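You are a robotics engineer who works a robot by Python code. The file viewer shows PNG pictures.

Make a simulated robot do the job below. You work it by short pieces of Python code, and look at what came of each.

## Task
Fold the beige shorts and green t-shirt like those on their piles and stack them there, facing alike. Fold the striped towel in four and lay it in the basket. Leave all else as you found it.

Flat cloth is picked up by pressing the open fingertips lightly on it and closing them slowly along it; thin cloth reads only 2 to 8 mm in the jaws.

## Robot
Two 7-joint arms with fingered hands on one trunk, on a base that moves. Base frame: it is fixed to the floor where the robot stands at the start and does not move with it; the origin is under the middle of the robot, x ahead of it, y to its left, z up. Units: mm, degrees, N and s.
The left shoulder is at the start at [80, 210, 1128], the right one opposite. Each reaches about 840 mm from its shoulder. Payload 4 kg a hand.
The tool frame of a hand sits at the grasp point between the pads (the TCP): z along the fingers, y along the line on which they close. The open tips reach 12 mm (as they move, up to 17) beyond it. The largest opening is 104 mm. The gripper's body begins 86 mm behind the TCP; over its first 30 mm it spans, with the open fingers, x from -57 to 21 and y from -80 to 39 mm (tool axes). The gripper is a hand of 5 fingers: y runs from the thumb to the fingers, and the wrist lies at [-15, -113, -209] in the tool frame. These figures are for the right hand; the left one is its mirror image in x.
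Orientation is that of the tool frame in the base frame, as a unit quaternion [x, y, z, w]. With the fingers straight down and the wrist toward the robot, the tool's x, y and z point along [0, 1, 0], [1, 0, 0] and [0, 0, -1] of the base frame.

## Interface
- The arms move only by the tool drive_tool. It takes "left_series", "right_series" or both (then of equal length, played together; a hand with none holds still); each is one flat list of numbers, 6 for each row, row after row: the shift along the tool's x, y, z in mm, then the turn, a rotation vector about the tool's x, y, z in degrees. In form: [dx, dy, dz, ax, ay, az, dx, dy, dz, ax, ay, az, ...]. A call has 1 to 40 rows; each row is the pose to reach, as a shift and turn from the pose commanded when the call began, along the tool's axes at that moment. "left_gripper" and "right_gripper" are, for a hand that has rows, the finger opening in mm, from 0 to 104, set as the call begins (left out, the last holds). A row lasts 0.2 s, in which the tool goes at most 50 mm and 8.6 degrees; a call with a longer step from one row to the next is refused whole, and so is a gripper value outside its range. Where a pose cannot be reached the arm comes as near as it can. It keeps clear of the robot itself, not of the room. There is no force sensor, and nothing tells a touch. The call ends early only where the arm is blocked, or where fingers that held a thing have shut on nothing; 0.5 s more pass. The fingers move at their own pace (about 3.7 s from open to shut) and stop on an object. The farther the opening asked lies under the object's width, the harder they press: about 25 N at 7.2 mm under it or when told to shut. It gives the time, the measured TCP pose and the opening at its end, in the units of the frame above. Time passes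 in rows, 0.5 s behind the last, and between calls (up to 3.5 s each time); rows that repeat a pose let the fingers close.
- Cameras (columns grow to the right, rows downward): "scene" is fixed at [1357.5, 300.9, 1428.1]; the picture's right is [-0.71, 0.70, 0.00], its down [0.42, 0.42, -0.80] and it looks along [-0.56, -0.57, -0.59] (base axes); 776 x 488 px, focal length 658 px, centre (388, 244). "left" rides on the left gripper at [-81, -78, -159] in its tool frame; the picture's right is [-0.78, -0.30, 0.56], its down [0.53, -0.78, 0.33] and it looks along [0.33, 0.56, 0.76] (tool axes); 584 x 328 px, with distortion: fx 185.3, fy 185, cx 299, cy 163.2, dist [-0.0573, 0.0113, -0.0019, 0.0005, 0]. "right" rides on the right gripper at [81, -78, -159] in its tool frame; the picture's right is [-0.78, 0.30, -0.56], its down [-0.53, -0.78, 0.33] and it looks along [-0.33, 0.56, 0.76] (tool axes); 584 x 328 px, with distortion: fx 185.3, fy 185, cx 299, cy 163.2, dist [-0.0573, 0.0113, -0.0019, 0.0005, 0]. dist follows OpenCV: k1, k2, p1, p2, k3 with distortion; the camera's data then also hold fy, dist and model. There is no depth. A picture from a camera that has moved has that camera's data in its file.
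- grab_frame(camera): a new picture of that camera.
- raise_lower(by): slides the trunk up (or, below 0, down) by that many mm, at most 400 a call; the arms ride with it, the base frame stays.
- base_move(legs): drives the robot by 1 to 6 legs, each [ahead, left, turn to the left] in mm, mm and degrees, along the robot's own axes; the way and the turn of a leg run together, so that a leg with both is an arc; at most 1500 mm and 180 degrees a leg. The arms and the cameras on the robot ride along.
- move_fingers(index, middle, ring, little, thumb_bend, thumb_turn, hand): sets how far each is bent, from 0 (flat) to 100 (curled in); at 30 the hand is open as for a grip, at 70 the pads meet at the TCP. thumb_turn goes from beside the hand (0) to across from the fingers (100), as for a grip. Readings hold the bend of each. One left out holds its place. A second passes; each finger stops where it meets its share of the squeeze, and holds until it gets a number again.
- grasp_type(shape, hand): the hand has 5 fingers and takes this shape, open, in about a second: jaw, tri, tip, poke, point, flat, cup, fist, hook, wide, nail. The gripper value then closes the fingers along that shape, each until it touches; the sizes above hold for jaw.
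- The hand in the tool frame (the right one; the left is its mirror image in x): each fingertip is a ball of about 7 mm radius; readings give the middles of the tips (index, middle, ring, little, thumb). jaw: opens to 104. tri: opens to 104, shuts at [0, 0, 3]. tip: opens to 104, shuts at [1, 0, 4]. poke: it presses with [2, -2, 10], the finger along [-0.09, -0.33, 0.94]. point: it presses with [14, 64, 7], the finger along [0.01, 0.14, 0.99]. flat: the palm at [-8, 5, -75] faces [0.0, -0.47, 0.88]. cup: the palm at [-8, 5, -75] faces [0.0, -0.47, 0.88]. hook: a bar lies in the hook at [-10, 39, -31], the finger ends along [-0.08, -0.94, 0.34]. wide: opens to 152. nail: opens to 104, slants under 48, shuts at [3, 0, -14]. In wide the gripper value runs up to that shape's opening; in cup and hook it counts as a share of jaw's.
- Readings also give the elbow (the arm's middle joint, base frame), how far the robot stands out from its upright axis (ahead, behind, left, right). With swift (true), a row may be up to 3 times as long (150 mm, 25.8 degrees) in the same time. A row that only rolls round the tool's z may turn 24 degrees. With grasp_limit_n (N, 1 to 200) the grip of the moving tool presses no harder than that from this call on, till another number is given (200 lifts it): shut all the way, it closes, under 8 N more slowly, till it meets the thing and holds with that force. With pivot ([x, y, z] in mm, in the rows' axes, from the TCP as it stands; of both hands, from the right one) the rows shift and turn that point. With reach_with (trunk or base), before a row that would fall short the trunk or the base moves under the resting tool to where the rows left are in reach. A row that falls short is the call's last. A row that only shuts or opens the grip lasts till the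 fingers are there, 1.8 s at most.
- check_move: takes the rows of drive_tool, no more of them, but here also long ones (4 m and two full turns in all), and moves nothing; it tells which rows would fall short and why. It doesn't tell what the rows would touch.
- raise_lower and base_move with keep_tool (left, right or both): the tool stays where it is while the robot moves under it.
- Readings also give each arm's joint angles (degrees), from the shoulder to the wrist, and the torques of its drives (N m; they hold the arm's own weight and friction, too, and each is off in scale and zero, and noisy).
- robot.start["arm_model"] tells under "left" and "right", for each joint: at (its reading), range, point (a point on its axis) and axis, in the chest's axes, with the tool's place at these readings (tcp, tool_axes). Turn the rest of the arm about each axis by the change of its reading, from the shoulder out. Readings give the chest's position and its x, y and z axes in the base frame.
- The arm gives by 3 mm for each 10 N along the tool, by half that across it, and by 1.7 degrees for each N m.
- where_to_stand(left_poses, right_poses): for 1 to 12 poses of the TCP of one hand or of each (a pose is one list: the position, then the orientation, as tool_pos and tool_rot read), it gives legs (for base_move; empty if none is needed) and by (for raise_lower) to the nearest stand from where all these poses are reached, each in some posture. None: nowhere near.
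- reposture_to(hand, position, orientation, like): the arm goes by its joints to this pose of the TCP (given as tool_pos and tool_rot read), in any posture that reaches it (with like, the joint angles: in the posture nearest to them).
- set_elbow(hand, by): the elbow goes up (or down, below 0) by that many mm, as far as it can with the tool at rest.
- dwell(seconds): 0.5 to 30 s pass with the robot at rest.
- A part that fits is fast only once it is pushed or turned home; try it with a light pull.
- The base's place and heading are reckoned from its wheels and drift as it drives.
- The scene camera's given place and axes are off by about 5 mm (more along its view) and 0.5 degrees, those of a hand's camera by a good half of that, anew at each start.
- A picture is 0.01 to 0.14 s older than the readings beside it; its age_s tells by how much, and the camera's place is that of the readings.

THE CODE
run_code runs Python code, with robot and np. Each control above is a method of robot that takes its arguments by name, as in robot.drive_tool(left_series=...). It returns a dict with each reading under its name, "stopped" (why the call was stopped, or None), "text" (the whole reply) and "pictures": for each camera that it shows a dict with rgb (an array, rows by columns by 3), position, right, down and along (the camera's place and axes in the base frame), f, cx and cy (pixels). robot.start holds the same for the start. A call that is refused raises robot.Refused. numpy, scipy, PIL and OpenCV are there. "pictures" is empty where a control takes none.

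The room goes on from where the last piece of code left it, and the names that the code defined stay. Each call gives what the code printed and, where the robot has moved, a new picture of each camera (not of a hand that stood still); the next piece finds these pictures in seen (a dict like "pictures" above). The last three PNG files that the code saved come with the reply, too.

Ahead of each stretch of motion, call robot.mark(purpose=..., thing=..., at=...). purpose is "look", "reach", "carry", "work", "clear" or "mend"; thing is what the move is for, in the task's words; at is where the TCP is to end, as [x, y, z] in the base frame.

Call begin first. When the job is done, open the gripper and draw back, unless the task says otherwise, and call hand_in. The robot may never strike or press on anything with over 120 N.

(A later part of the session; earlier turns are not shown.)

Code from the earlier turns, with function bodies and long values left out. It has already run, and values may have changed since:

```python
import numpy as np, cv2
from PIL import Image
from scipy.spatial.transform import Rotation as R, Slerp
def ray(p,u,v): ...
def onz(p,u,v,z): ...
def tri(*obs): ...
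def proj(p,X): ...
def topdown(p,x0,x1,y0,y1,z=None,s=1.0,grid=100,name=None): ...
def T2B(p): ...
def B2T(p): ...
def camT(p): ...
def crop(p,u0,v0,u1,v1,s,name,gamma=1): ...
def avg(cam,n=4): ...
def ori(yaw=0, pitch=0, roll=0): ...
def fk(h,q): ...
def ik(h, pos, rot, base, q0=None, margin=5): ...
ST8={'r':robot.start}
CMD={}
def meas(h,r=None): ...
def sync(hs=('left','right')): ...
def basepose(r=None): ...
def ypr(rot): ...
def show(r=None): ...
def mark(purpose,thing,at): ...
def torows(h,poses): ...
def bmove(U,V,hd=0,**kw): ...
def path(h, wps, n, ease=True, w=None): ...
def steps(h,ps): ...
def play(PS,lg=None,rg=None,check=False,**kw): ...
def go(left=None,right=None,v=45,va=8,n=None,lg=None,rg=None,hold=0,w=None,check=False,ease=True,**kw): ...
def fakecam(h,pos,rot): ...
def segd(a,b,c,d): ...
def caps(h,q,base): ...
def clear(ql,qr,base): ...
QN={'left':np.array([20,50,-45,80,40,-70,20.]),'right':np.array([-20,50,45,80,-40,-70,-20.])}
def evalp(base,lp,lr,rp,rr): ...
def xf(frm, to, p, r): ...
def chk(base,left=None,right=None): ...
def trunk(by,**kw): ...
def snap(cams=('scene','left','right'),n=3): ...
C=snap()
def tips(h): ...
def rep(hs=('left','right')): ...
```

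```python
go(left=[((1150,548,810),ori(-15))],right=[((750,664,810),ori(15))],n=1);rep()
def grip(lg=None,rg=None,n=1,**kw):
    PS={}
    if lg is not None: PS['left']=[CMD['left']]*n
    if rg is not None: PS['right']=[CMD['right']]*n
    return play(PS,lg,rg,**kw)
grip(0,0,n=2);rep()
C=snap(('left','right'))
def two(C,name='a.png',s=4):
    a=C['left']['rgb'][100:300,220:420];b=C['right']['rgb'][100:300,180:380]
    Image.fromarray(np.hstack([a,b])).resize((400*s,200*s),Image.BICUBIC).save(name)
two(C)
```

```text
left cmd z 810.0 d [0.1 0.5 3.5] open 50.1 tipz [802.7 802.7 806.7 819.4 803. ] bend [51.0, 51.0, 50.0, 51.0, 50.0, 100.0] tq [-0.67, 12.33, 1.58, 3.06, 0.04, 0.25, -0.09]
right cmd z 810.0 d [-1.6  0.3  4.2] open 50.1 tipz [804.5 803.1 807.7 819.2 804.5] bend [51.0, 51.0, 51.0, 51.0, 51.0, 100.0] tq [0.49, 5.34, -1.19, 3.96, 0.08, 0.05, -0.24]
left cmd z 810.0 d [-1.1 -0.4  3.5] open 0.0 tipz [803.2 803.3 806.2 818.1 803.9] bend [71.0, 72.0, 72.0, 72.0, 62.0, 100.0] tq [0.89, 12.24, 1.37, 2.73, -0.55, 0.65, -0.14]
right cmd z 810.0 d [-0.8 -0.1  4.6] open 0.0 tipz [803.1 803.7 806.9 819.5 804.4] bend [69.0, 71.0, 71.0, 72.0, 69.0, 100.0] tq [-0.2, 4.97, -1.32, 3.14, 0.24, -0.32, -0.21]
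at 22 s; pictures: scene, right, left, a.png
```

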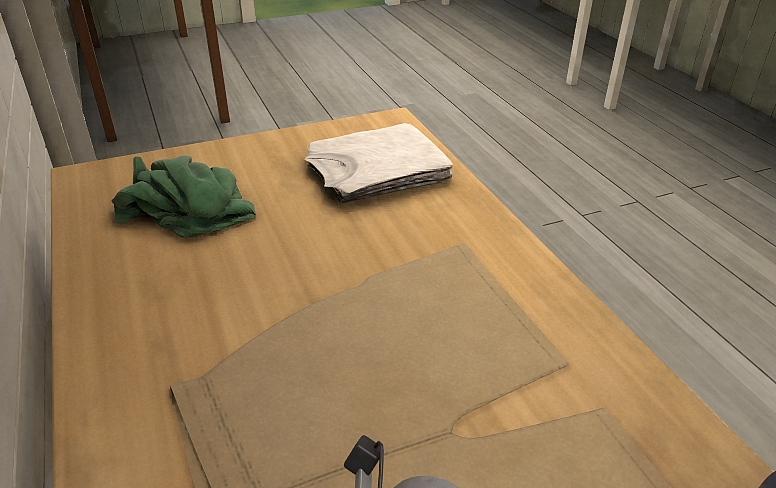

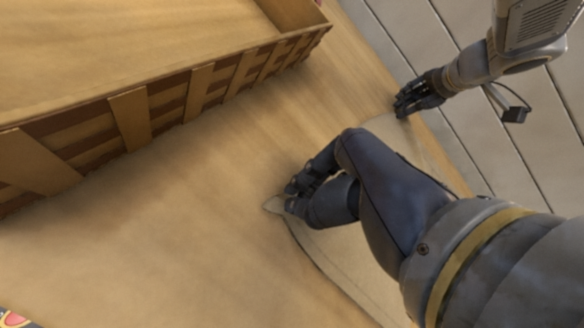

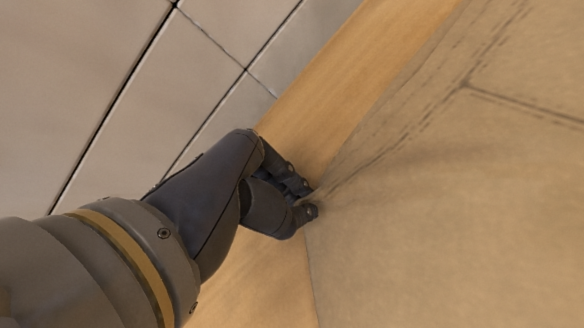

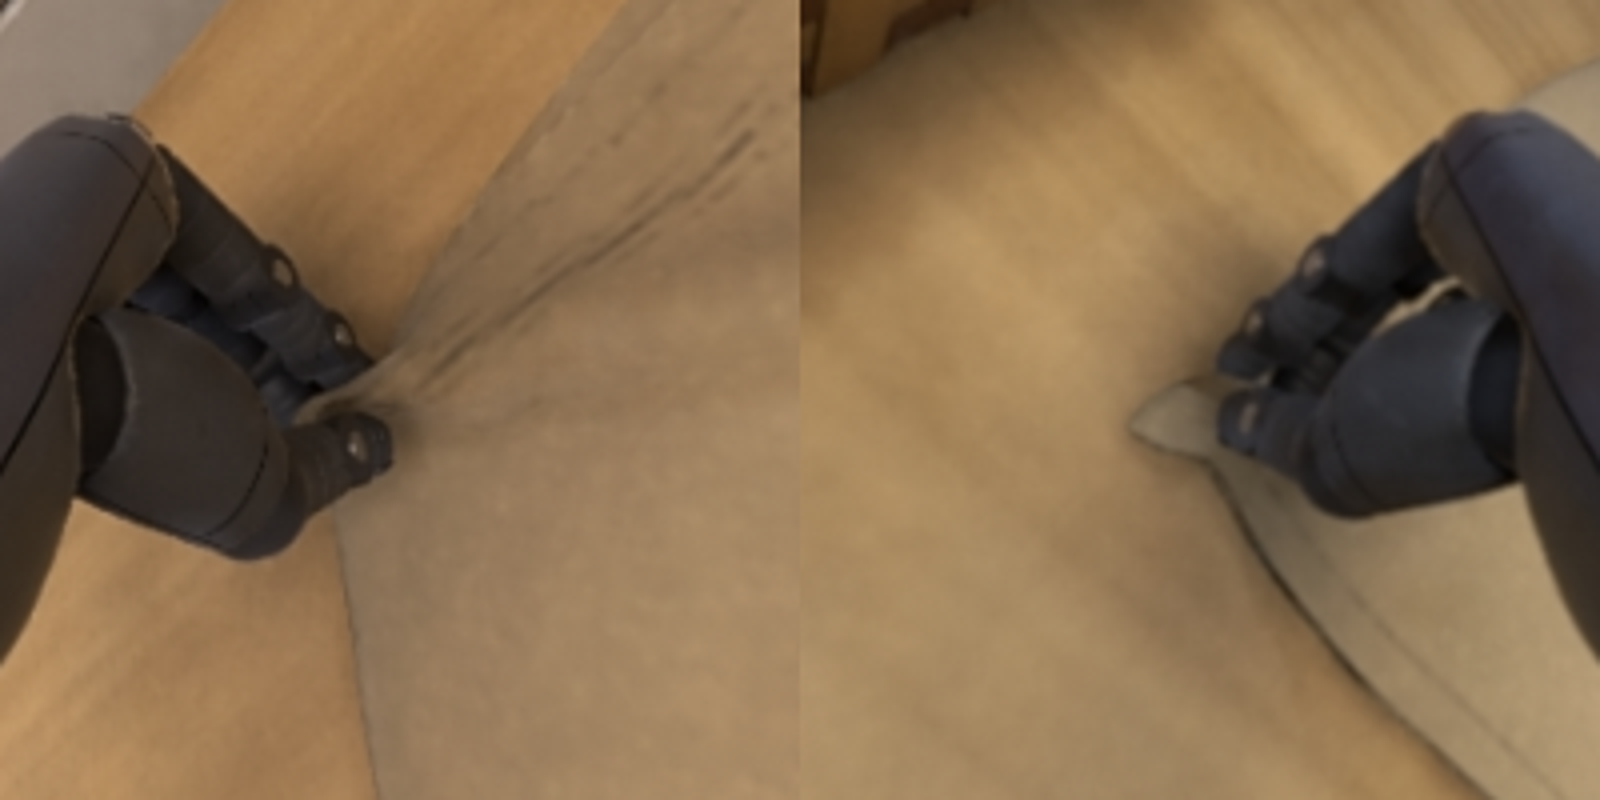

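```python
mark('work','beige shorts',[1145,420,960])
go(left=[((1148,535,850),ori(-15)),((1145,480,925),ori(-12,0,0)),((1143,420,958),ori(-10,0,5))],
   right=[((753,645,865),ori(15)),((757,530,1000),ori(8,0,5)),((760,390,1060),ori(0,0,15))],v=35,w=[1,2,2]);show()
C=snap(('left','right'));two(C)
```

```text
t 26.5 stopped None base [ 403.2  620.5  -20.2 1187.4]
  left [1142.5  421.4  957. ] [-10.    0.2   5. ] open 0.0 elbow [ 816.  654. 1146.] q [-11, 84, -56, 14, 30, -64, 36] d [-0.5  1.4 -1. ]
  right [ 758.8  390.4 1060.9] [ 0.2  0.1 14.8] open 0.0 elbow [ 624.  601. 1148.] q [-60, 84, 67, 122, -54, -114, -60] d [-1.2  0.4  0.9]
at 28 s; pictures: scene, right, left, a.png
```

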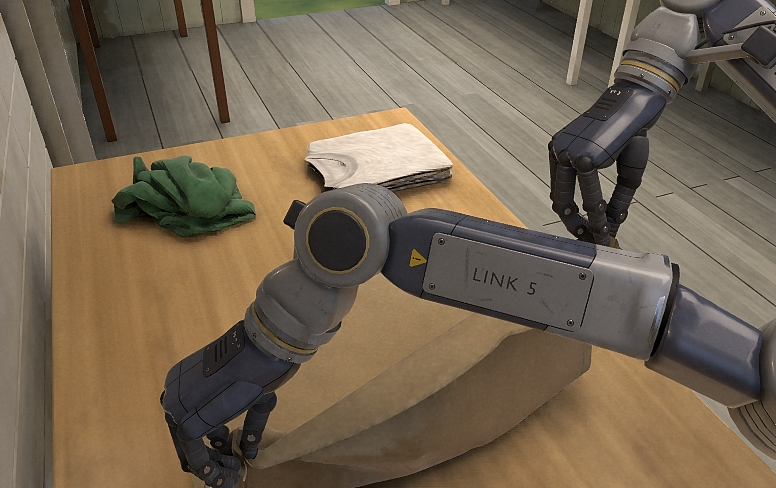

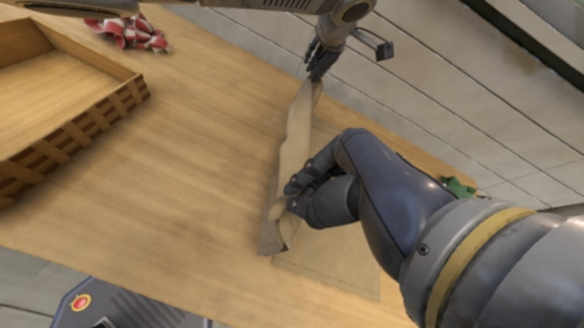

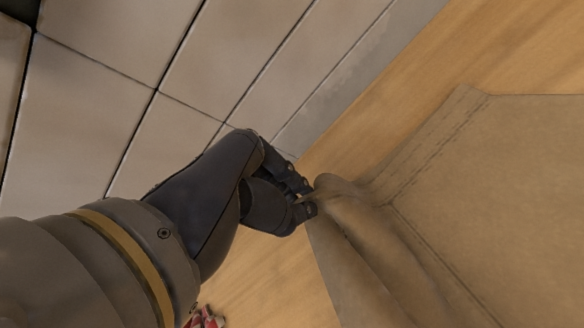

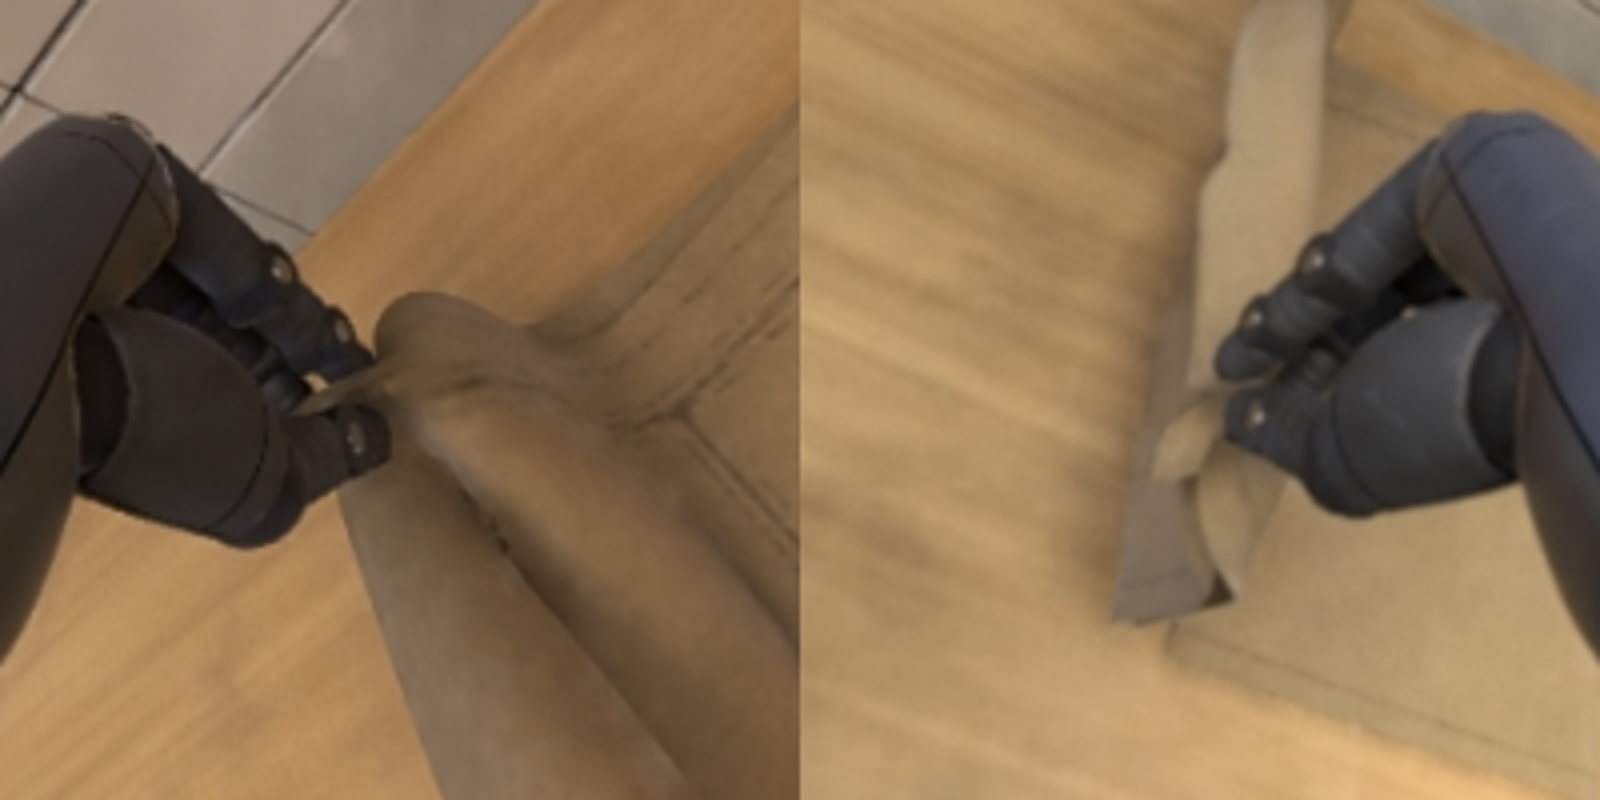

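```python
print([onz(C['left'],u,v,802).round() for u,v in[(462,84),(491,95),(391,203)]],[onz(C['right'],u,v,802).round() for u,v in[(272,263),(380,301),(259,255)]])
keep=dict(CMD)
r=bmove(430,380,-20,keep_tool='both');show();print(r['text'][:200])
for h in keep: print(h,(meas(h)[0]-keep[h][0]).round(1))
C=snap()
topdown(C['scene'],600,1300,-50,550,z=802,s=1.5,name='a.png',grid=50)
```

```text
[array([1187.,  180.,  802.]), array([1147.,  178.,  802.]), array([1121.,  373.,  802.])] [array([714., 338., 802.]), array([719.,  59., 802.]), array([719., 370., 802.])]
t 32.0 stopped None base [ 426.6  441.7  -19.6 1188.1]
  left [1141.5  424.8  957.6] [-9.8  0.1  4.9] open 0.0 elbow [ 843.  657. 1068.] q [26, 68, -57, 65, 30, -79, 34] d [0. 0. 0.]
  right [ 757.9  392.6 1060.5] [ 0.5 -0.1 14.8] open 0.0 elbow [ 462.  500. 1097.] q [-100, 74, 60, 124, -59, -98, -23] d [0. 0. 0.]
time_s: 32.0
left_tool_pos: [1217.6, -30.6, 957.6]
left_tool_rot: [0.872, 0.487, 0.038, -0.02]
left_opening: 0.0
left_shape: jaw
left_bend: [71.0, 72.0, 72.0, 72.0, 64.0, 100.0]
left_fingertips: [[-6.
left [-1.5  4.8 -0.4]
right [-2.1  2.6  0.5]
at 33 s; pictures: scene, left, a.png
```

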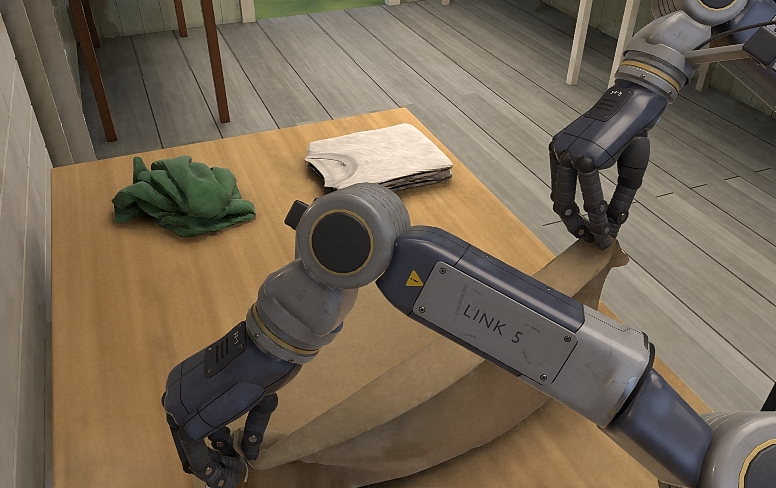

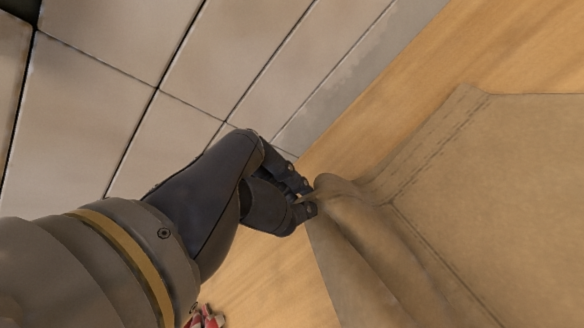

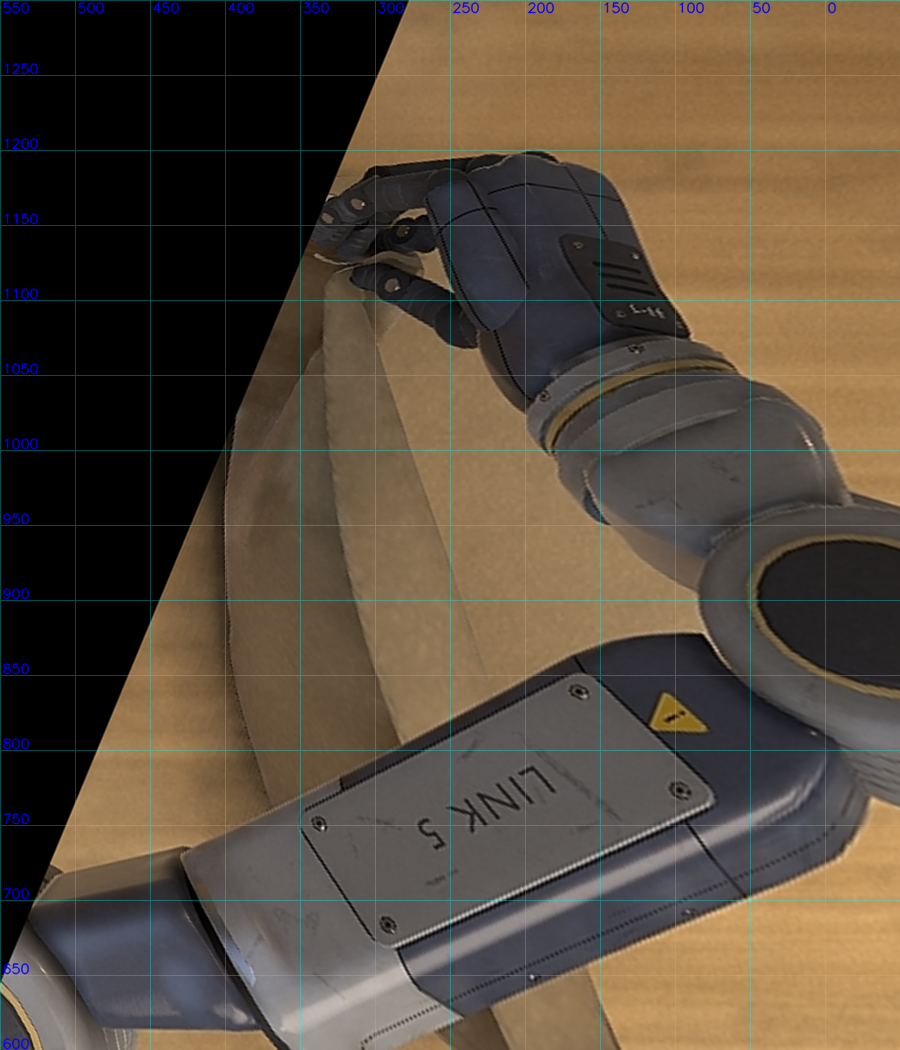

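```python
mark('work','beige shorts',[1148,195,835])
bmove(430,330,-19.6);show()
b=basepose()
for ro in(35,50,60):
    print(ro,evalp(b,(1148,195,840),ori(-5,5,ro),(758,72,840),ori(0,0,ro+5)))
LW=[((1146,250,915),ori(-8,3,30)),((1148,200,850),ori(-5,5,50))];RW=[((758,160,985),ori(0,0,38)),((758,78,865),ori(0,0,58))]
go(left=LW,right=RW,v=30,w=[1,1],check=True)
```

```text
t 34.5 stopped None base [ 427.5  324.   -19.5 1188.1]
  left [1145.4  311.5  957.4] [-9.8  0.1  5.1] open 0.0 elbow [ 846.  545. 1068.] q [26, 68, -57, 65, 30, -79, 34] d [0. 0. 0.]
  right [ 762.   278.6 1060.3] [ 0.5 -0.1 14.9] open 0.0 elbow [ 466.  387. 1097.] q [-100, 74, 61, 124, -59, -99, -23] d [0. 0. 0.]
35 (15, 0, 174, 1087, 888)
50 (40, 0, 152, 1078, 907)
60 (56, 0, 137, 1071, 901)
left hand would fall short: row 9, 10, 11, 12 (row 9: joint 4 at its end (1 is at the shoulder); short by 4.0 mm and 1.0 degrees; no clear posture reaches the last pose from here; it does with the base 100.0 mm ahead and 0.0 to the left and the trunk moved by -150.0; it does with the tool turned by [-24.0, -3.0, -18.0] degrees about the base axes; with reach_with the robot looks for a place from which the rows are in reach)
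left fingertips at the last pose, as now bent (base frame): [[1140.0, -243.0, 844.0], [1143.0, -232.0, 858.0], [1147.0, -225.0, 871.0], [1146.0, -224.0, 891.0], [1128.0, -234.0, 846.0]]
right fingertips at the last pose, as now bent (base frame): [[738.0, -203.0, 869.0], [735.0, -214.0, 853.0], [728.0, -221.0, 842.0], [722.0, -240.0, 835.0], [725.0, -204.0, 862.0]]
at 36 s; pictures: scene, right, left
```

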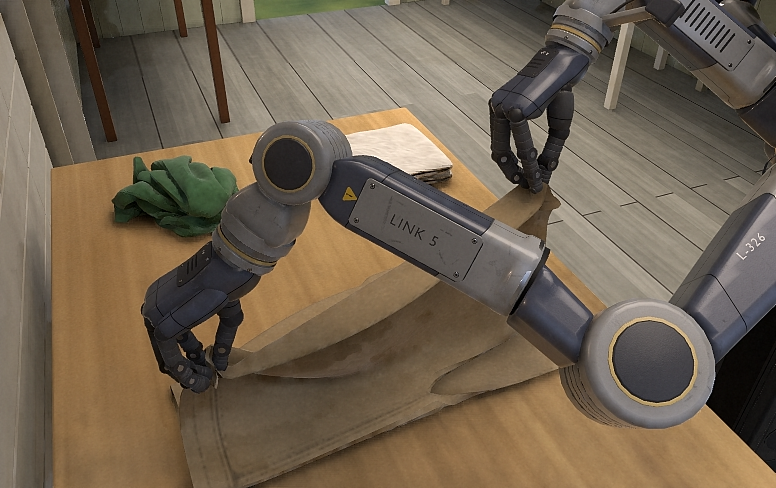

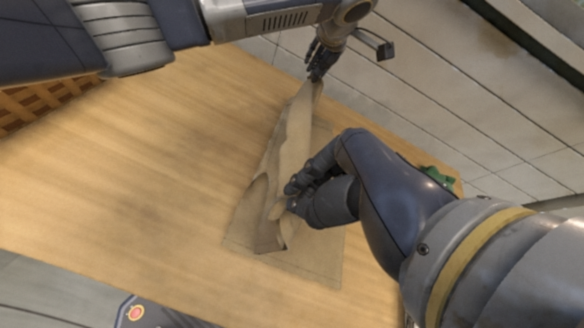

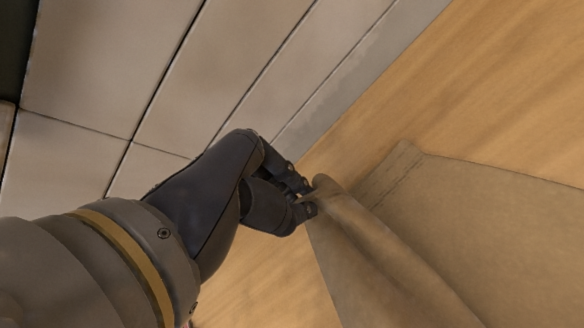

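```python
for y,pi,ro in[(-15,15,45),(-20,15,50),(-15,22,50),(-25,15,55)]:
    LW=[((1146,250,915),ori(-12,pi/2,ro*.6)),((1148,200,850),ori(y,pi,ro)),((1148,185,840),ori(y,pi,ro))]
    print(y,pi,ro);r=robot.check_move(left_series=torows('left',[(np.array(p),q) for p,q in LW]));print(r['text'][:120]);print(fakecam('left',*LW[-1])['position'].round())
C=snap()
print([onz(C['left'],u,v,802).round() for u,v in[(404,139),(425,153)]],[onz(C['right'],u,v,802).round() for u,v in[(222,243),(341,290)]],[onz(C['scene'],u,v,802).round() for u,v in[(171,386),(560,368)]])
```

```text
-15 15 45
left hand would fall short: row 3 (row 3: the arm would meet the other arm; short by 17.0 mm and 0.0 degrees; the last p
[1017.   44.  873.]
-20 15 50
left hand would fall short: row 3 (row 3: the arm would meet the other arm; short by 13.0 mm and 0.0 degrees; the last p
[1007.   51.  858.]
-15 22 50
left hand would fall short: row 2, 3 (row 2: the arm is stretched; short by 8.0 mm and 2.0 degrees; the last pose is in 
[1018.   40.  848.]
-25 15 55
left hand would fall short: row 3 (row 3: the arm would meet the other arm; short by 9.0 mm and 0.0 degrees; the last po
[999.  60. 844.]
[array([1188.,  182.,  802.]), array([1150.,  179.,  802.])] [array([715., 341., 802.]), array([717.,  58., 802.])] [array([1185.,  173.,  802.]), array([722., 333., 802.])]
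at 36 s; pictures: scene
```

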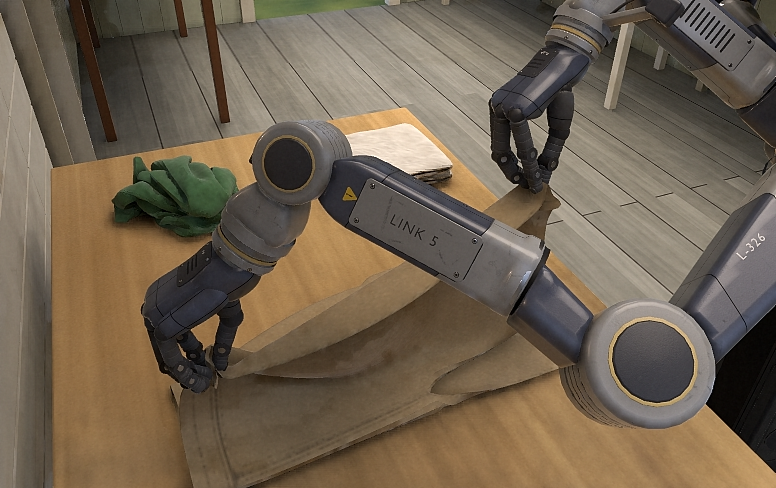

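```python
LW=[((1146,252,915),ori(-14,7,28)),((1146,203,848),ori(-18,13,47))];RW=[((758,165,985),ori(0,0,38)),((760,85,862),ori(0,0,58))]
r=go(left=LW,right=RW,v=30,w=[1,1],check=True)
if 'every row is in reach' in r['text']:
    go(left=LW,right=RW,v=30,w=[1,1]);show()
    C=snap();two(C)
    topdown(C['scene'],600,1300,-50,550,z=805,s=1.5,name='b.png',grid=50)
```

```text
every row is in reach
left fingertips at the last pose, as now bent (base frame): [[1140.0, -241.0, 843.0], [1144.0, -228.0, 855.0], [1149.0, -221.0, 868.0], [1147.0, -217.0, 888.0], [1130.0, -229.0, 842.0]]
right fingertips at the last pose, as now bent (base frame): [[743.0, -198.0, 866.0], [740.0, -208.0, 850.0], [732.0, -216.0, 839.0], [726.0, -234.0, 832.0], [730.0, -198.0, 859.0]]
t 39.3 stopped None base [ 427.5  324.   -19.5 1189. ]
  left [1145.7  201.3  848.9] [-17.7  13.   46.9] open 0.0 elbow [ 807.  353. 1067.] q [-17, 67, -79, 17, 1, -70, 52] d [-0.3 -1.7  0.9]
  right [761.2  85.1 863.1] [-0.3  0.7 58.2] open 0.0 elbow [ 729.  129. 1138.] q [-22, 78, 131, 97, -43, -114, -89] d [1.2 0.1 1.1]
at 39 s; pictures: scene, right, left, a.png, b.png
```

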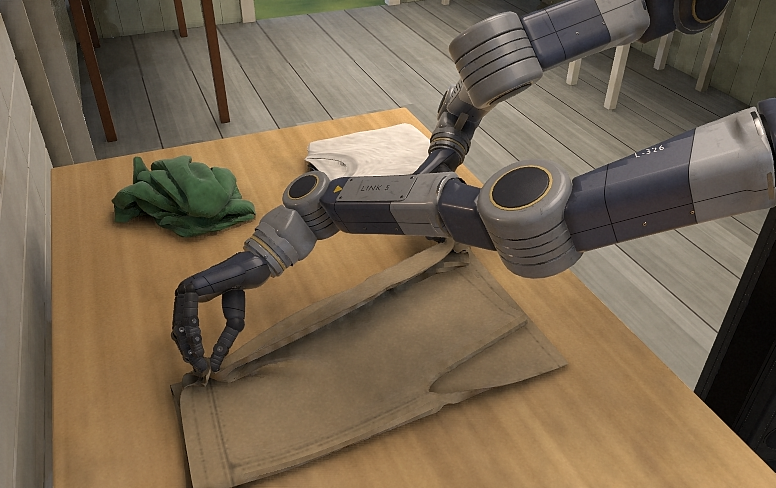

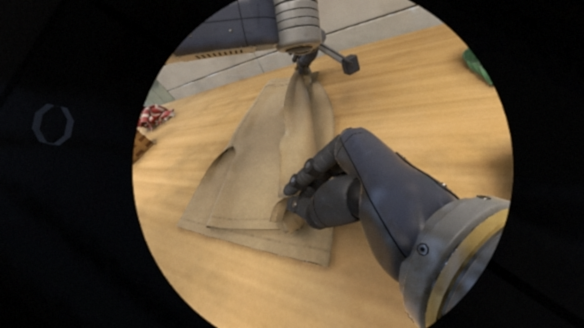

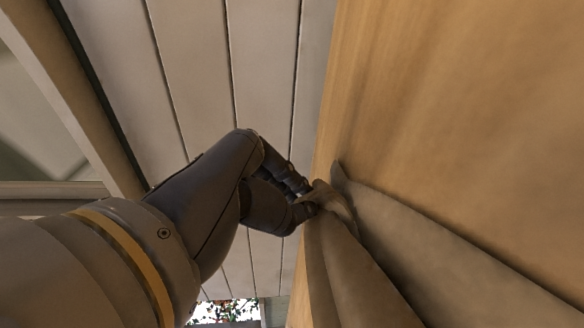

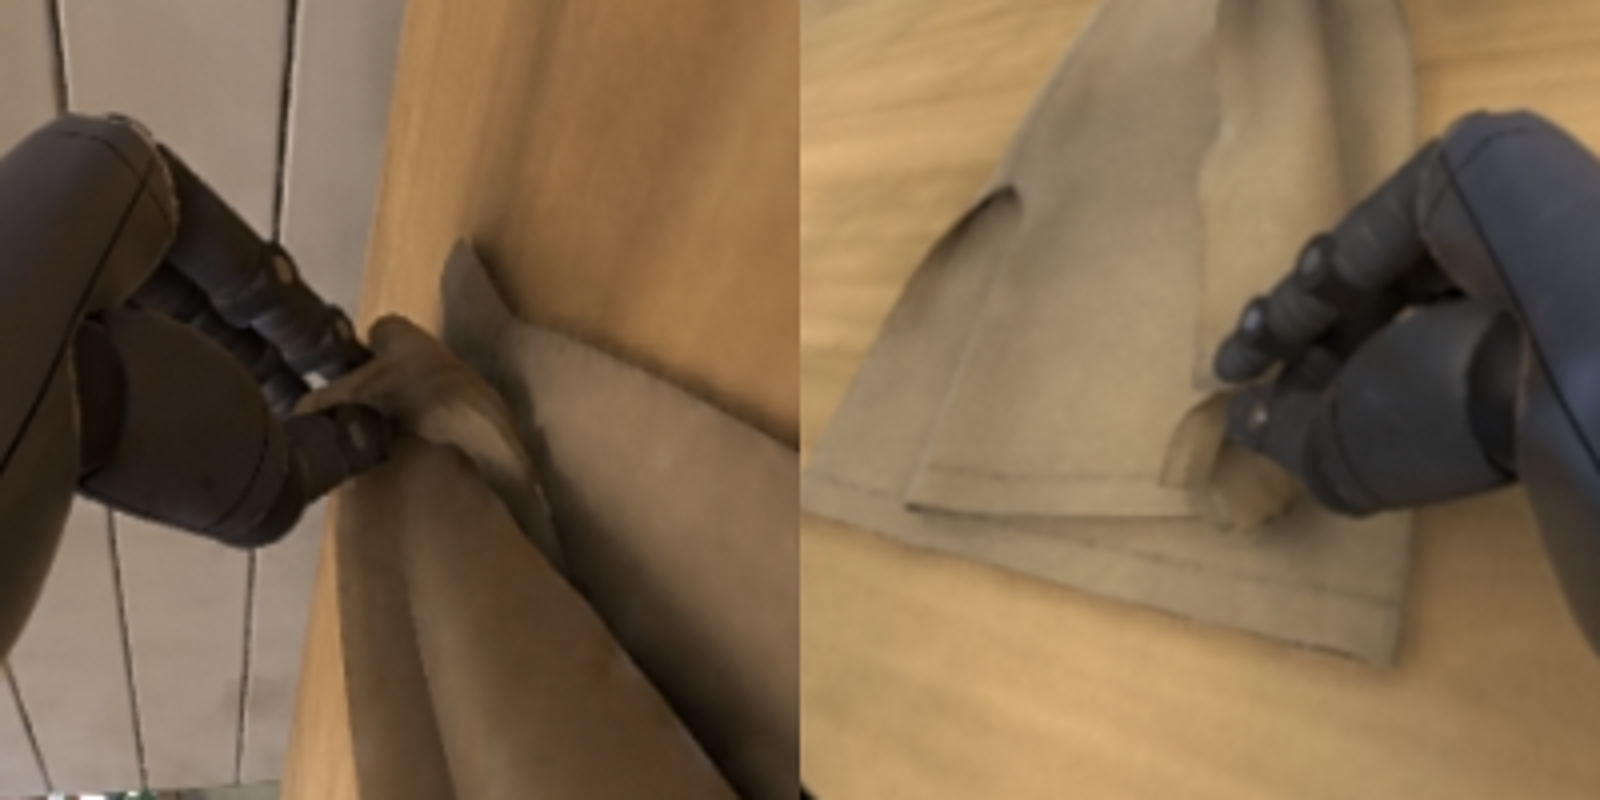

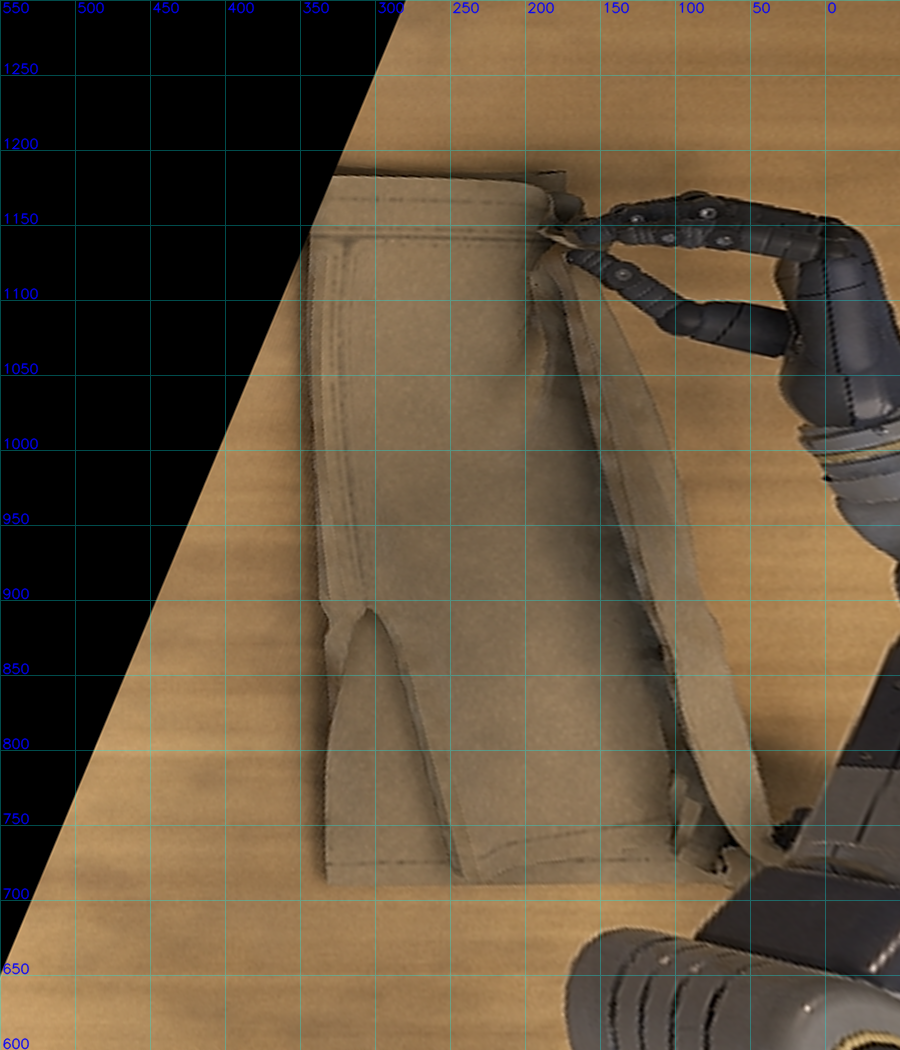

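```python
for y,ro,V in[(0,30,350),(20,30,350),(20,45,360),(30,20,360)]:
    LW=[((1140,290,925),ori(-14,7,35)),((1138,365,972),ori(-10,3,25))];RW=[((765,215,990),ori(y/2,0,50)),((772,V,1088),ori(y,0,ro))]
    PS={'left':path('left',LW,14,w=[1,1]),'right':path('right',RW,14,w=[1,1])}
    t=robot.check_move(**{h+'_series':torows(h,p) for h,p in PS.items()})['text'];print(y,ro,V,t[:200].split('\n')[0])
```

```text
0 30 350 right hand would fall short: row 6, 8, 13 (row 6: the arm would meet the robot's body; short by 6.0 mm and 0.0 degrees; the last pose is in reach with the trunk moved by -100.0 mm; with reach_with the
20 30 350 right hand would fall short: row 7, 9 (row 7: the arm would meet the robot's body; short by 31.0 mm and 2.0 degrees; the last pose is in reach with the trunk moved by -100.0 mm; with reach_with the ro
20 45 360 right hand would fall short: row 7, 8, 9, 10, 11, 12, 13, 14 (row 7: the arm would meet the robot's body; short by 30.0 mm and 2.0 degrees; the last pose is in reach with the trunk moved by -100.0 mm;
30 20 360 right hand would fall short: row 7, 8, 9, 10, 11, 12, 13, 14 (row 7: the arm would meet the robot's body; short by 19.0 mm and 2.0 degrees; the last pose is in reach with the trunk moved by -100.0 mm;
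at 39 s; pictures: scene
```

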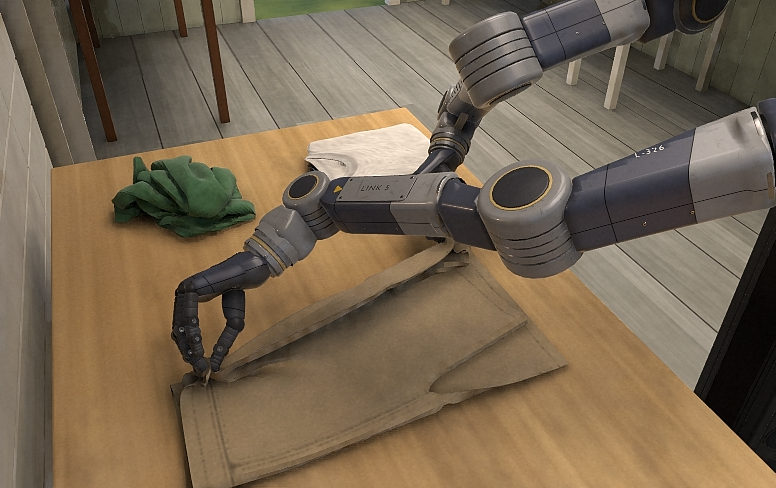

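```python
def tst(LW,RW,n=14,w=None,tag=''):
    PS={h:path(h,W,n,w=w) for h,W in(('left',LW),('right',RW)) if W is not None}
    t=robot.check_move(**{h+'_series':torows(h,p) for h,p in PS.items()})['text'];print(tag,' '.join(l[:170] for l in t.split('\n') if 'fingertips at' not in l));return 'every row is in reach' in t
LW=[((1142,290,925),ori(-14,7,35)),((1140,365,972),ori(-10,3,20))]
for y,pi,ro,V in[(0,0,15,340),(0,0,0,345),(-15,0,10,345),(0,-15,15,345),(15,0,0,350),(0,0,15,360),(-15,-10,15,360)]:
    RW=[((768,190,990),ori(y/2,pi/2,(ro+40)/2)),((775,V,1085),ori(y,pi,ro))]
    tst(LW,RW,16,[1,1],(y,pi,ro,V))
```

```text
(0, 0, 15, 340) right hand would fall short: row 7 (row 7: the arm would meet the robot's body; short by 25.0 mm and 5.0 degrees; the last pose is in reach with the trunk moved by -50.0 
(0, 0, 0, 345) right hand would fall short: row 6, 16 (row 6: the arm would meet the robot's body; short by 12.0 mm and 3.0 degrees; the last pose is in reach with the trunk moved by 20
(-15, 0, 10, 345) right hand would fall short: row 6 (row 6: the arm would meet the robot's body; short by 9.0 mm and 2.0 degrees; the last pose is in reach with the trunk moved by -100.0 
(0, -15, 15, 345) right hand would fall short: row 7 (row 7: the arm would meet the robot's body; short by 26.0 mm and 5.0 degrees; the last pose is in reach with the trunk moved by -100.0
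(15, 0, 0, 350) right hand would fall short: row 7 (row 7: the arm would meet the robot's body; short by 25.0 mm and 6.0 degrees; the last pose is in reach with the trunk moved by -100.0
(0, 0, 15, 360) right hand would fall short: row 7 (row 7: the arm would meet the robot's body; short by 25.0 mm and 4.0 degrees; the last pose is in reach with the trunk moved by -100.0
(-15, -10, 15, 360) right hand would fall short: row 6 (row 6: the arm would meet the robot's body; short by 11.0 mm and 2.0 degrees; the last pose is in reach with the trunk moved by -100.0
at 39 s; pictures: scene
```

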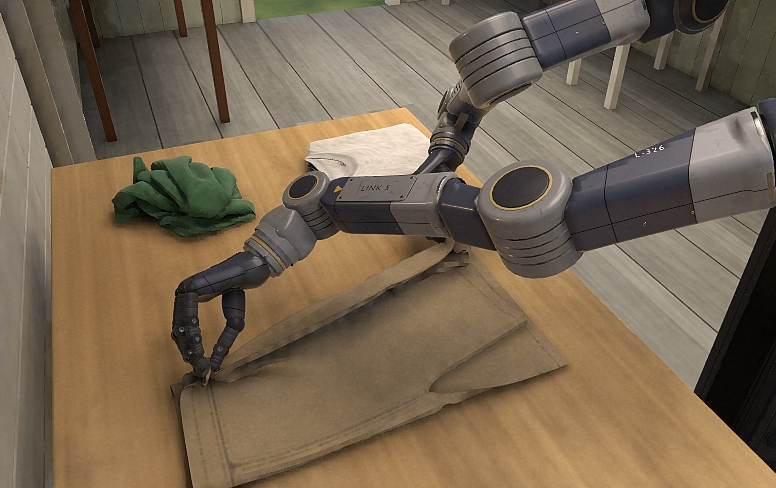

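```python
QN['right']=QN['left'].copy()
def swivel(h,pos,rot,base,q0,sgn,N=60,step=5):
    Rb=R.from_euler('z',base[2],degrees=True).as_matrix();c=np.array([base[0],base[1],base[3]])
    p=Rb.T@(np.array(pos,float)-c);Rt=Rb.T@rot.as_matrix();q=np.array(q0,float);prev=None;out=[]
    def e(q):
        a,b,_=fk(h,q);return np.r_[a-p,cv2.Rodrigues(Rt.T@b)[0].ravel()*200]
    for i in range(N):
        for k in range(3):
            e0=e(q);J=np.array([(e(q+np.eye(7)[j]*.01)-e0)/.01 for j in range(7)]).T;q=q-np.linalg.pinv(J)@e0
        out.append((q.copy(),Rb@fk(h,q)[2][3]+c))
        nv=np.linalg.svd(J)[2][-1]
        if prev is None: nv=nv*np.sign(nv[0])*sgn
        elif nv@prev<0: nv=-nv
        prev=nv;q=q+nv*step
    return out
b=basepose();q0=ST8['r']['right_joint angles']
for sg in(1,-1):
    print(sg)
    for q,el in swivel('right',*CMD['right'],b,q0,sg,72)[::6]: print(q.round().astype(int).tolist(),el.round())
```

```text
1
[-22, 78, 131, 96, -44, -112, -88] [ 725.  128. 1140.]
[-11, 88, 143, 96, -60, -100, -98] [ 728.   66. 1197.]
[2, 96, 158, 96, -74, -86, -103] [ 707.   -5. 1239.]
[17, 100, 174, 96, -88, -71, -106] [ 665.  -75. 1259.]
[32, 99, 190, 96, -102, -56, -104] [ 608. -133. 1256.]
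[46, 95, 204, 96, -119, -43, -98] [ 547. -174. 1234.]
[56, 89, 215, 96, -139, -34, -86] [ 494. -194. 1201.]
[63, 83, 223, 96, -161, -29, -71] [ 454. -200. 1168.]
[69, 77, 230, 96, -183, -28, -54] [ 422. -197. 1136.]
[74, 71, 236, 96, -205, -30, -37] [ 395. -186. 1100.]
[80, 62, 243, 96, -227, -36, -22] [ 369. -163. 1056.]
[86, 50, 251, 96, -247, -47, -11] [ 349. -121. 1000.]
-1
[-22, 78, 131, 96, -44, -112, -88] [ 725.  128. 1140.]
[-31, 66, 121, 96, -25, -120, -75] [ 700.  171. 1079.]
[-38, 54, 112, 96, -5, -123, -60] [ 661.  194. 1022.]
[-43, 42, 104, 96, 15, -122, -44] [611. 198. 970.]
[-46, 29, 94, 96, 35, -116, -30] [551. 183. 927.]
[-45, 15, 80, 96, 51, -107, -19] [489. 148. 898.]
[-30, 7, 58, 96, 60, -100, -15] [455. 121. 890.]
[-10, 5, 36, 96, 63, -98, -13] [443. 109. 889.]
[10, 4, 14, 96, 64, -96, -12] [436. 102. 888.]
[30, 4, -8, 96, 66, -95, -12] [430.  96. 888.]
[51, 5, -30, 96, 67, -93, -11] [424.  89. 889.]
[71, 7, -52, 96, 70, -91, -10] [415.  78. 890.]
at 39 s; pictures: none, as the robot has not moved
```

```python
LW=[((1144,235,875),ori(-16,10,40)),((1142,290,925),ori(-14,7,32)),((1140,362,972),ori(-10,3,20))]
for y,pi,ro in[(0,0,10),(0,0,0),(0,15,15),(0,20,5),(15,15,10),(-10,10,10)]:
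    RW=[((765,115,905),ori(y,pi,ro+10)),((770,200,985),ori(y,pi,ro)),((775,350,1085),ori(y,pi,ro))]
    tst(LW,RW,20,[1.2,1,1.3],(y,pi,ro))
```

```text
(0, 0, 10) right hand would fall short: row 9 (row 9: the arm would meet the robot's body; short by 18.0 mm and 2.0 degrees; the last pose is in reach with the trunk moved by -100.0
(0, 0, 0) right hand would fall short: row 8 (row 8: the arm would meet the robot's body; short by 5.0 mm and 2.0 degrees; the last pose is in reach with the trunk moved by 200.0 m
(0, 15, 15) right hand would fall short: row 10 (row 10: the arm would meet the robot's body; short by 27.0 mm and 2.0 degrees; the last pose is in reach with the trunk moved by -100
(0, 20, 5) right hand would fall short: row 9, 12, 13, 14, 15, 16, 17, 18, 19, 20 (row 9: the arm would meet the robot's body; short by 14.0 mm and 1.0 degrees; the last pose is in 
(15, 15, 10) right hand would fall short: row 10 (row 10: the arm would meet the robot's body; short by 7.0 mm and 1.0 degrees; the last pose is in reach with the trunk moved by -100.
(-10, 10, 10) right hand would fall short: row 8 (row 8: the arm would meet the robot's body; short by 5.0 mm and 2.0 degrees; the last pose is in reach with the trunk moved by -100.0
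at 39 s; pictures: scene
```

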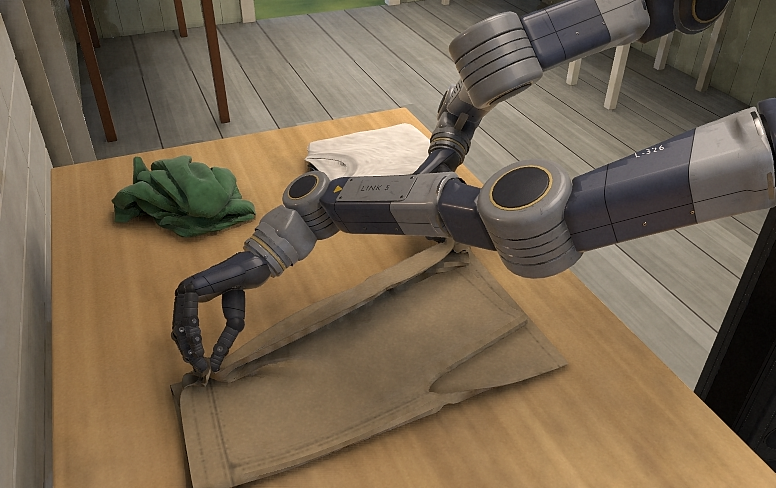

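```python
for dz in(0,80):
  for mid in[(765,110,960,35),(770,150,1060,20),(790,150,1060,30)]:
    LW=[((1146,201,849+dz),CMD['left'][1]),((1144,235,895+dz),ori(-16,10,40)),((1142,280,940+dz),ori(-14,7,32)),((1140,362,972+dz),ori(-10,3,20))]
    RW=[((760,85,862+dz),CMD['right'][1]),((mid[0],mid[1],mid[2]+dz),ori(0,0,mid[3])),((775,260,1075+dz),ori(0,0,15)),((775,350,1085+dz),ori(0,0,15))]
    tst(LW,RW,28,[.6,1.5,1,1],(dz,mid))
for pose in[((770,110,900),ori(0,0,15)),((770,110,900),ori(20,15,15))]:
    q,e,_=ik('right',*pose,b,q0)
    print(e)
    for q,el in swivel('right',*pose,b,q,-1,110)[::8]: print(q.round().astype(int).tolist(),el.round())
```

```text
(0, (765, 110, 960, 35)) right hand would fall short: row 15 (row 15: the arm would meet the robot's body; short by 8.0 mm and 1.0 degrees; the last pose is in reach with the trunk moved by -100.
(0, (770, 150, 1060, 20)) right hand would fall short: row 11 (row 11: the arm would meet the robot's body; short by 7.0 mm and 1.0 degrees; the last pose is in reach with the trunk moved by -100.
(0, (790, 150, 1060, 30)) right hand would fall short: row 12 (row 12: the arm would meet the robot's body; short by 32.0 mm and 3.0 degrees; the last pose is in reach with the trunk moved by -100
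(80, (765, 110, 960, 35)) right hand would fall short: row 12, 13, 14, 15, 16, 17, 18, 19, 20, 21, 22, 23, 24, 25, 26, 27, 28 (row 12: the arm would meet the robot's body; short by 11.0 mm and 3.0
(80, (770, 150, 1060, 20)) right hand would fall short: row 9, 10, 11, 12, 13, 14, 15, 16, 17, 18, 19, 20, 21, 22, 23, 24, 25, 26, 27, 28 (row 9: the arm would meet the robot's body; short by 9.0 m
(80, (790, 150, 1060, 30)) right hand would fall short: row 9, 10, 11, 12, 13, 14, 15, 16, 17, 18, 19, 20, 21, 22, 23, 24, 25, 26, 27, 28 (row 9: the arm would meet the robot's body; short by 9.0 m
0.0034293930120635556
[-64, 91, 115, 123, -37, -79, -87] [ 632.  321. 1204.]
[-72, 67, 103, 123, -25, -93, -66] [ 583.  332. 1078.]
[-76, 43, 91, 123, -9, -100, -42] [527. 281. 970.]
[-71, 21, 75, 123, 8, -100, -20] [479. 191. 907.]
[-49, 10, 48, 123, 16, -98, -8] [458. 132. 892.]
[-23, 7, 19, 123, 19, -96, -3] [450. 107. 889.]
[5, 7, -10, 123, 21, -95, 0] [446.  88. 889.]
[32, 9, -39, 123, 24, -93, 4] [441.  66. 890.]
[56, 16, -68, 123, 29, -89, 12] [432.  19. 899.]
[65, 38, -89, 123, 39, -77, 30] [426. -85. 951.]
[63, 63, -101, 123, 45, -60, 51] [ 447. -171. 1058.]
[55, 87, -113, 123, 44, -42, 73] [ 491. -195. 1182.]
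[46, 105, -125, 123, 33, -29, 100] [ 535. -168. 1277.]
[36, 115, -136, 123, 14, -23, 130] [ 568. -126. 1332.]
0.000888016510784605
[-50, 85, 120, 119, -29, -103, -114] [ 678.  268. 1173.]
[-60, 64, 109, 119, -9, -111, -92] [ 626.  291. 1065.]
[-67, 43, 100, 119, 12, -110, -68] [557. 264. 972.]
[-70, 20, 89, 119, 32, -102, -46] [481. 192. 908.]
[-54, 5, 65, 119, 43, -92, -34] [436. 125. 890.]
[-27, 3, 36, 119, 44, -90, -32] [428. 111. 889.]
[1, 2, 7, 119, 45, -89, -31] [425. 104. 888.]
[28, 3, -21, 119, 46, -88, -30] [422.  98. 889.]
[56, 4, -50, 119, 47, -87, -29] [417.  89. 889.]
[81, 10, -79, 119, 51, -82, -24] [402.  55. 893.]
[84, 34, -96, 119, 60, -62, -10] [372. -59. 940.]
[77, 59, -107, 119, 66, -39, 4] [ 381. -157. 1039.]
[68, 80, -117, 119, 61, -18, 25] [ 424. -198. 1147.]
[63, 90, -123, 119, 40, -10, 54] [ 454. -200. 1198.]
at 39 s; pictures: scene
```

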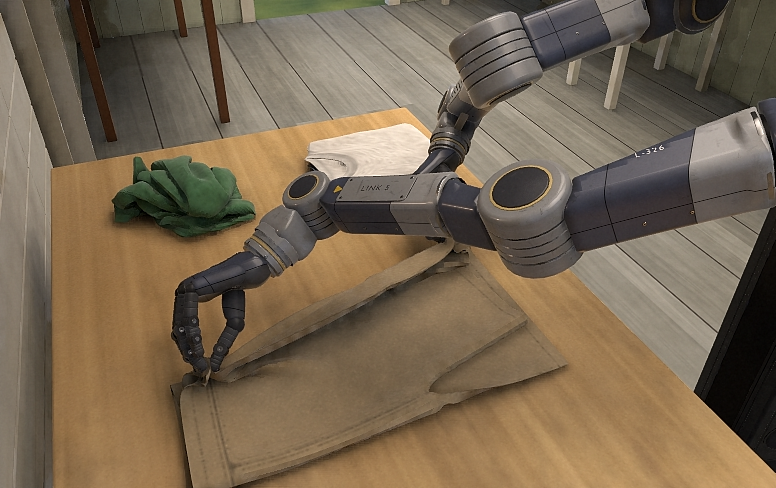

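```python
mark('mend','beige shorts',[775,350,1085])
go(left=[((1144,230,875),ori(-16,10,38))],right=[((768,115,900),ori(0,0,18))],v=30);show()
r=robot.set_elbow(hand='right',by=-300);ST8['r']=r;show();print(r['stopped'])
LW=[((1142,290,925),ori(-14,7,32)),((1140,362,972),ori(-10,3,20))]
for y,pi,ro in[(0,0,15),(15,0,15),(20,10,20)]:
    RW=[((770,225,990),ori(y/2,pi/2,ro)),((775,355,1085),ori(y,pi,ro))]
    tst(LW,RW,14,[1,1],(y,pi,ro))
```

```text
t 41.3 stopped None base [ 427.5  324.   -19.5 1187.3]
  left [1144.   230.   875.5] [-15.7  10.2  38.1] open 0.0 elbow [ 839.  424. 1065.] q [-1, 67, -76, 41, 4, -76, 47] d [-0.  -0.   0.5]
  right [768.3 116.3 900.4] [ 0.   0.2 18.1] open 0.0 elbow [ 649.  312. 1219.] q [-60, 94, 118, 124, -38, -82, -91] d [0.3 1.3 0.4]
t 43.6 stopped None base [ 427.5  324.   -19.5 1188.8]
  left [1143.7  229.9  876.2] [-15.7  10.2  38.3] open 0.0 elbow [ 839.  424. 1066.] q [-1, 67, -76, 41, 4, -76, 47] d [-0.3 -0.1  1.2]
  right [768.  115.7 900.4] [ 0.4  0.1 18.2] open 0.0 elbow [495. 224. 921.] q [-74, 27, 84, 124, 7, -103, -26] d [0.  0.7 0.4]
None
(0, 0, 15) every row is in reach
(15, 0, 15) every row is in reach
(20, 10, 20) every row is in reach
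at 44 s; pictures: scene, right, left
```

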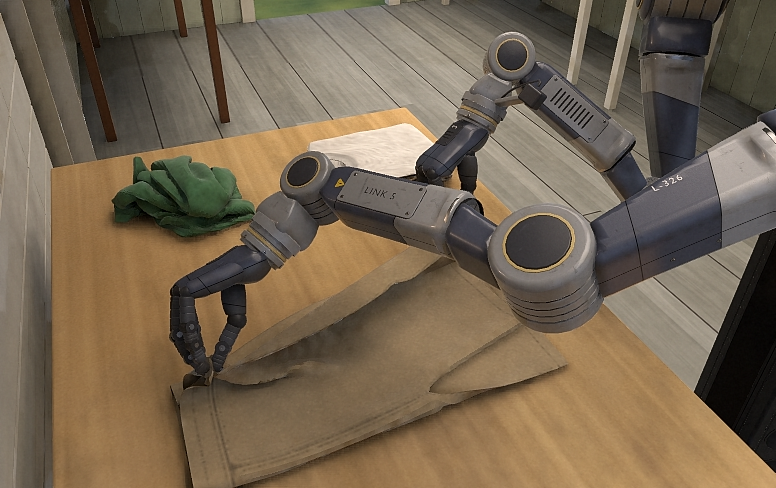

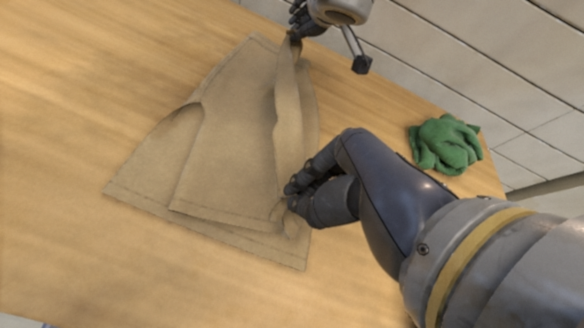

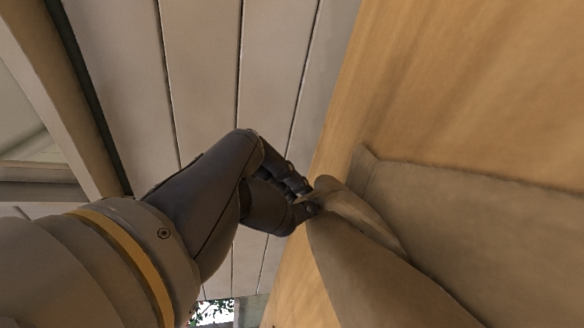

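```python
LW=[((1136,292,928),ori(-14,7,32)),((1130,365,972),ori(-10,3,20))];RW=[((774,228,990),ori(5,0,18)),((780,355,1082),ori(10,0,18))]
go(left=LW,right=RW,v=32,w=[1,1]);show()
C=snap();two(C)
```

```text
t 47.0 stopped None base [ 427.5  324.   -19.5 1188.1]
  left [1130.   365.   972.3] [-9.9  2.9 19.9] open 0.0 elbow [ 843.  569. 1071.] q [30, 69, -64, 74, 21, -88, 32] d [ 0.  -0.   0.3]
  right [ 779.5  356.6 1082.1] [ 9.9 -0.1 18. ] open 0.0 elbow [ 524.  347. 1035.] q [-86, 62, 41, 112, -37, -112, -4] d [-0.5  1.6  0.1]
at 48 s; pictures: scene, right, left, a.png
```

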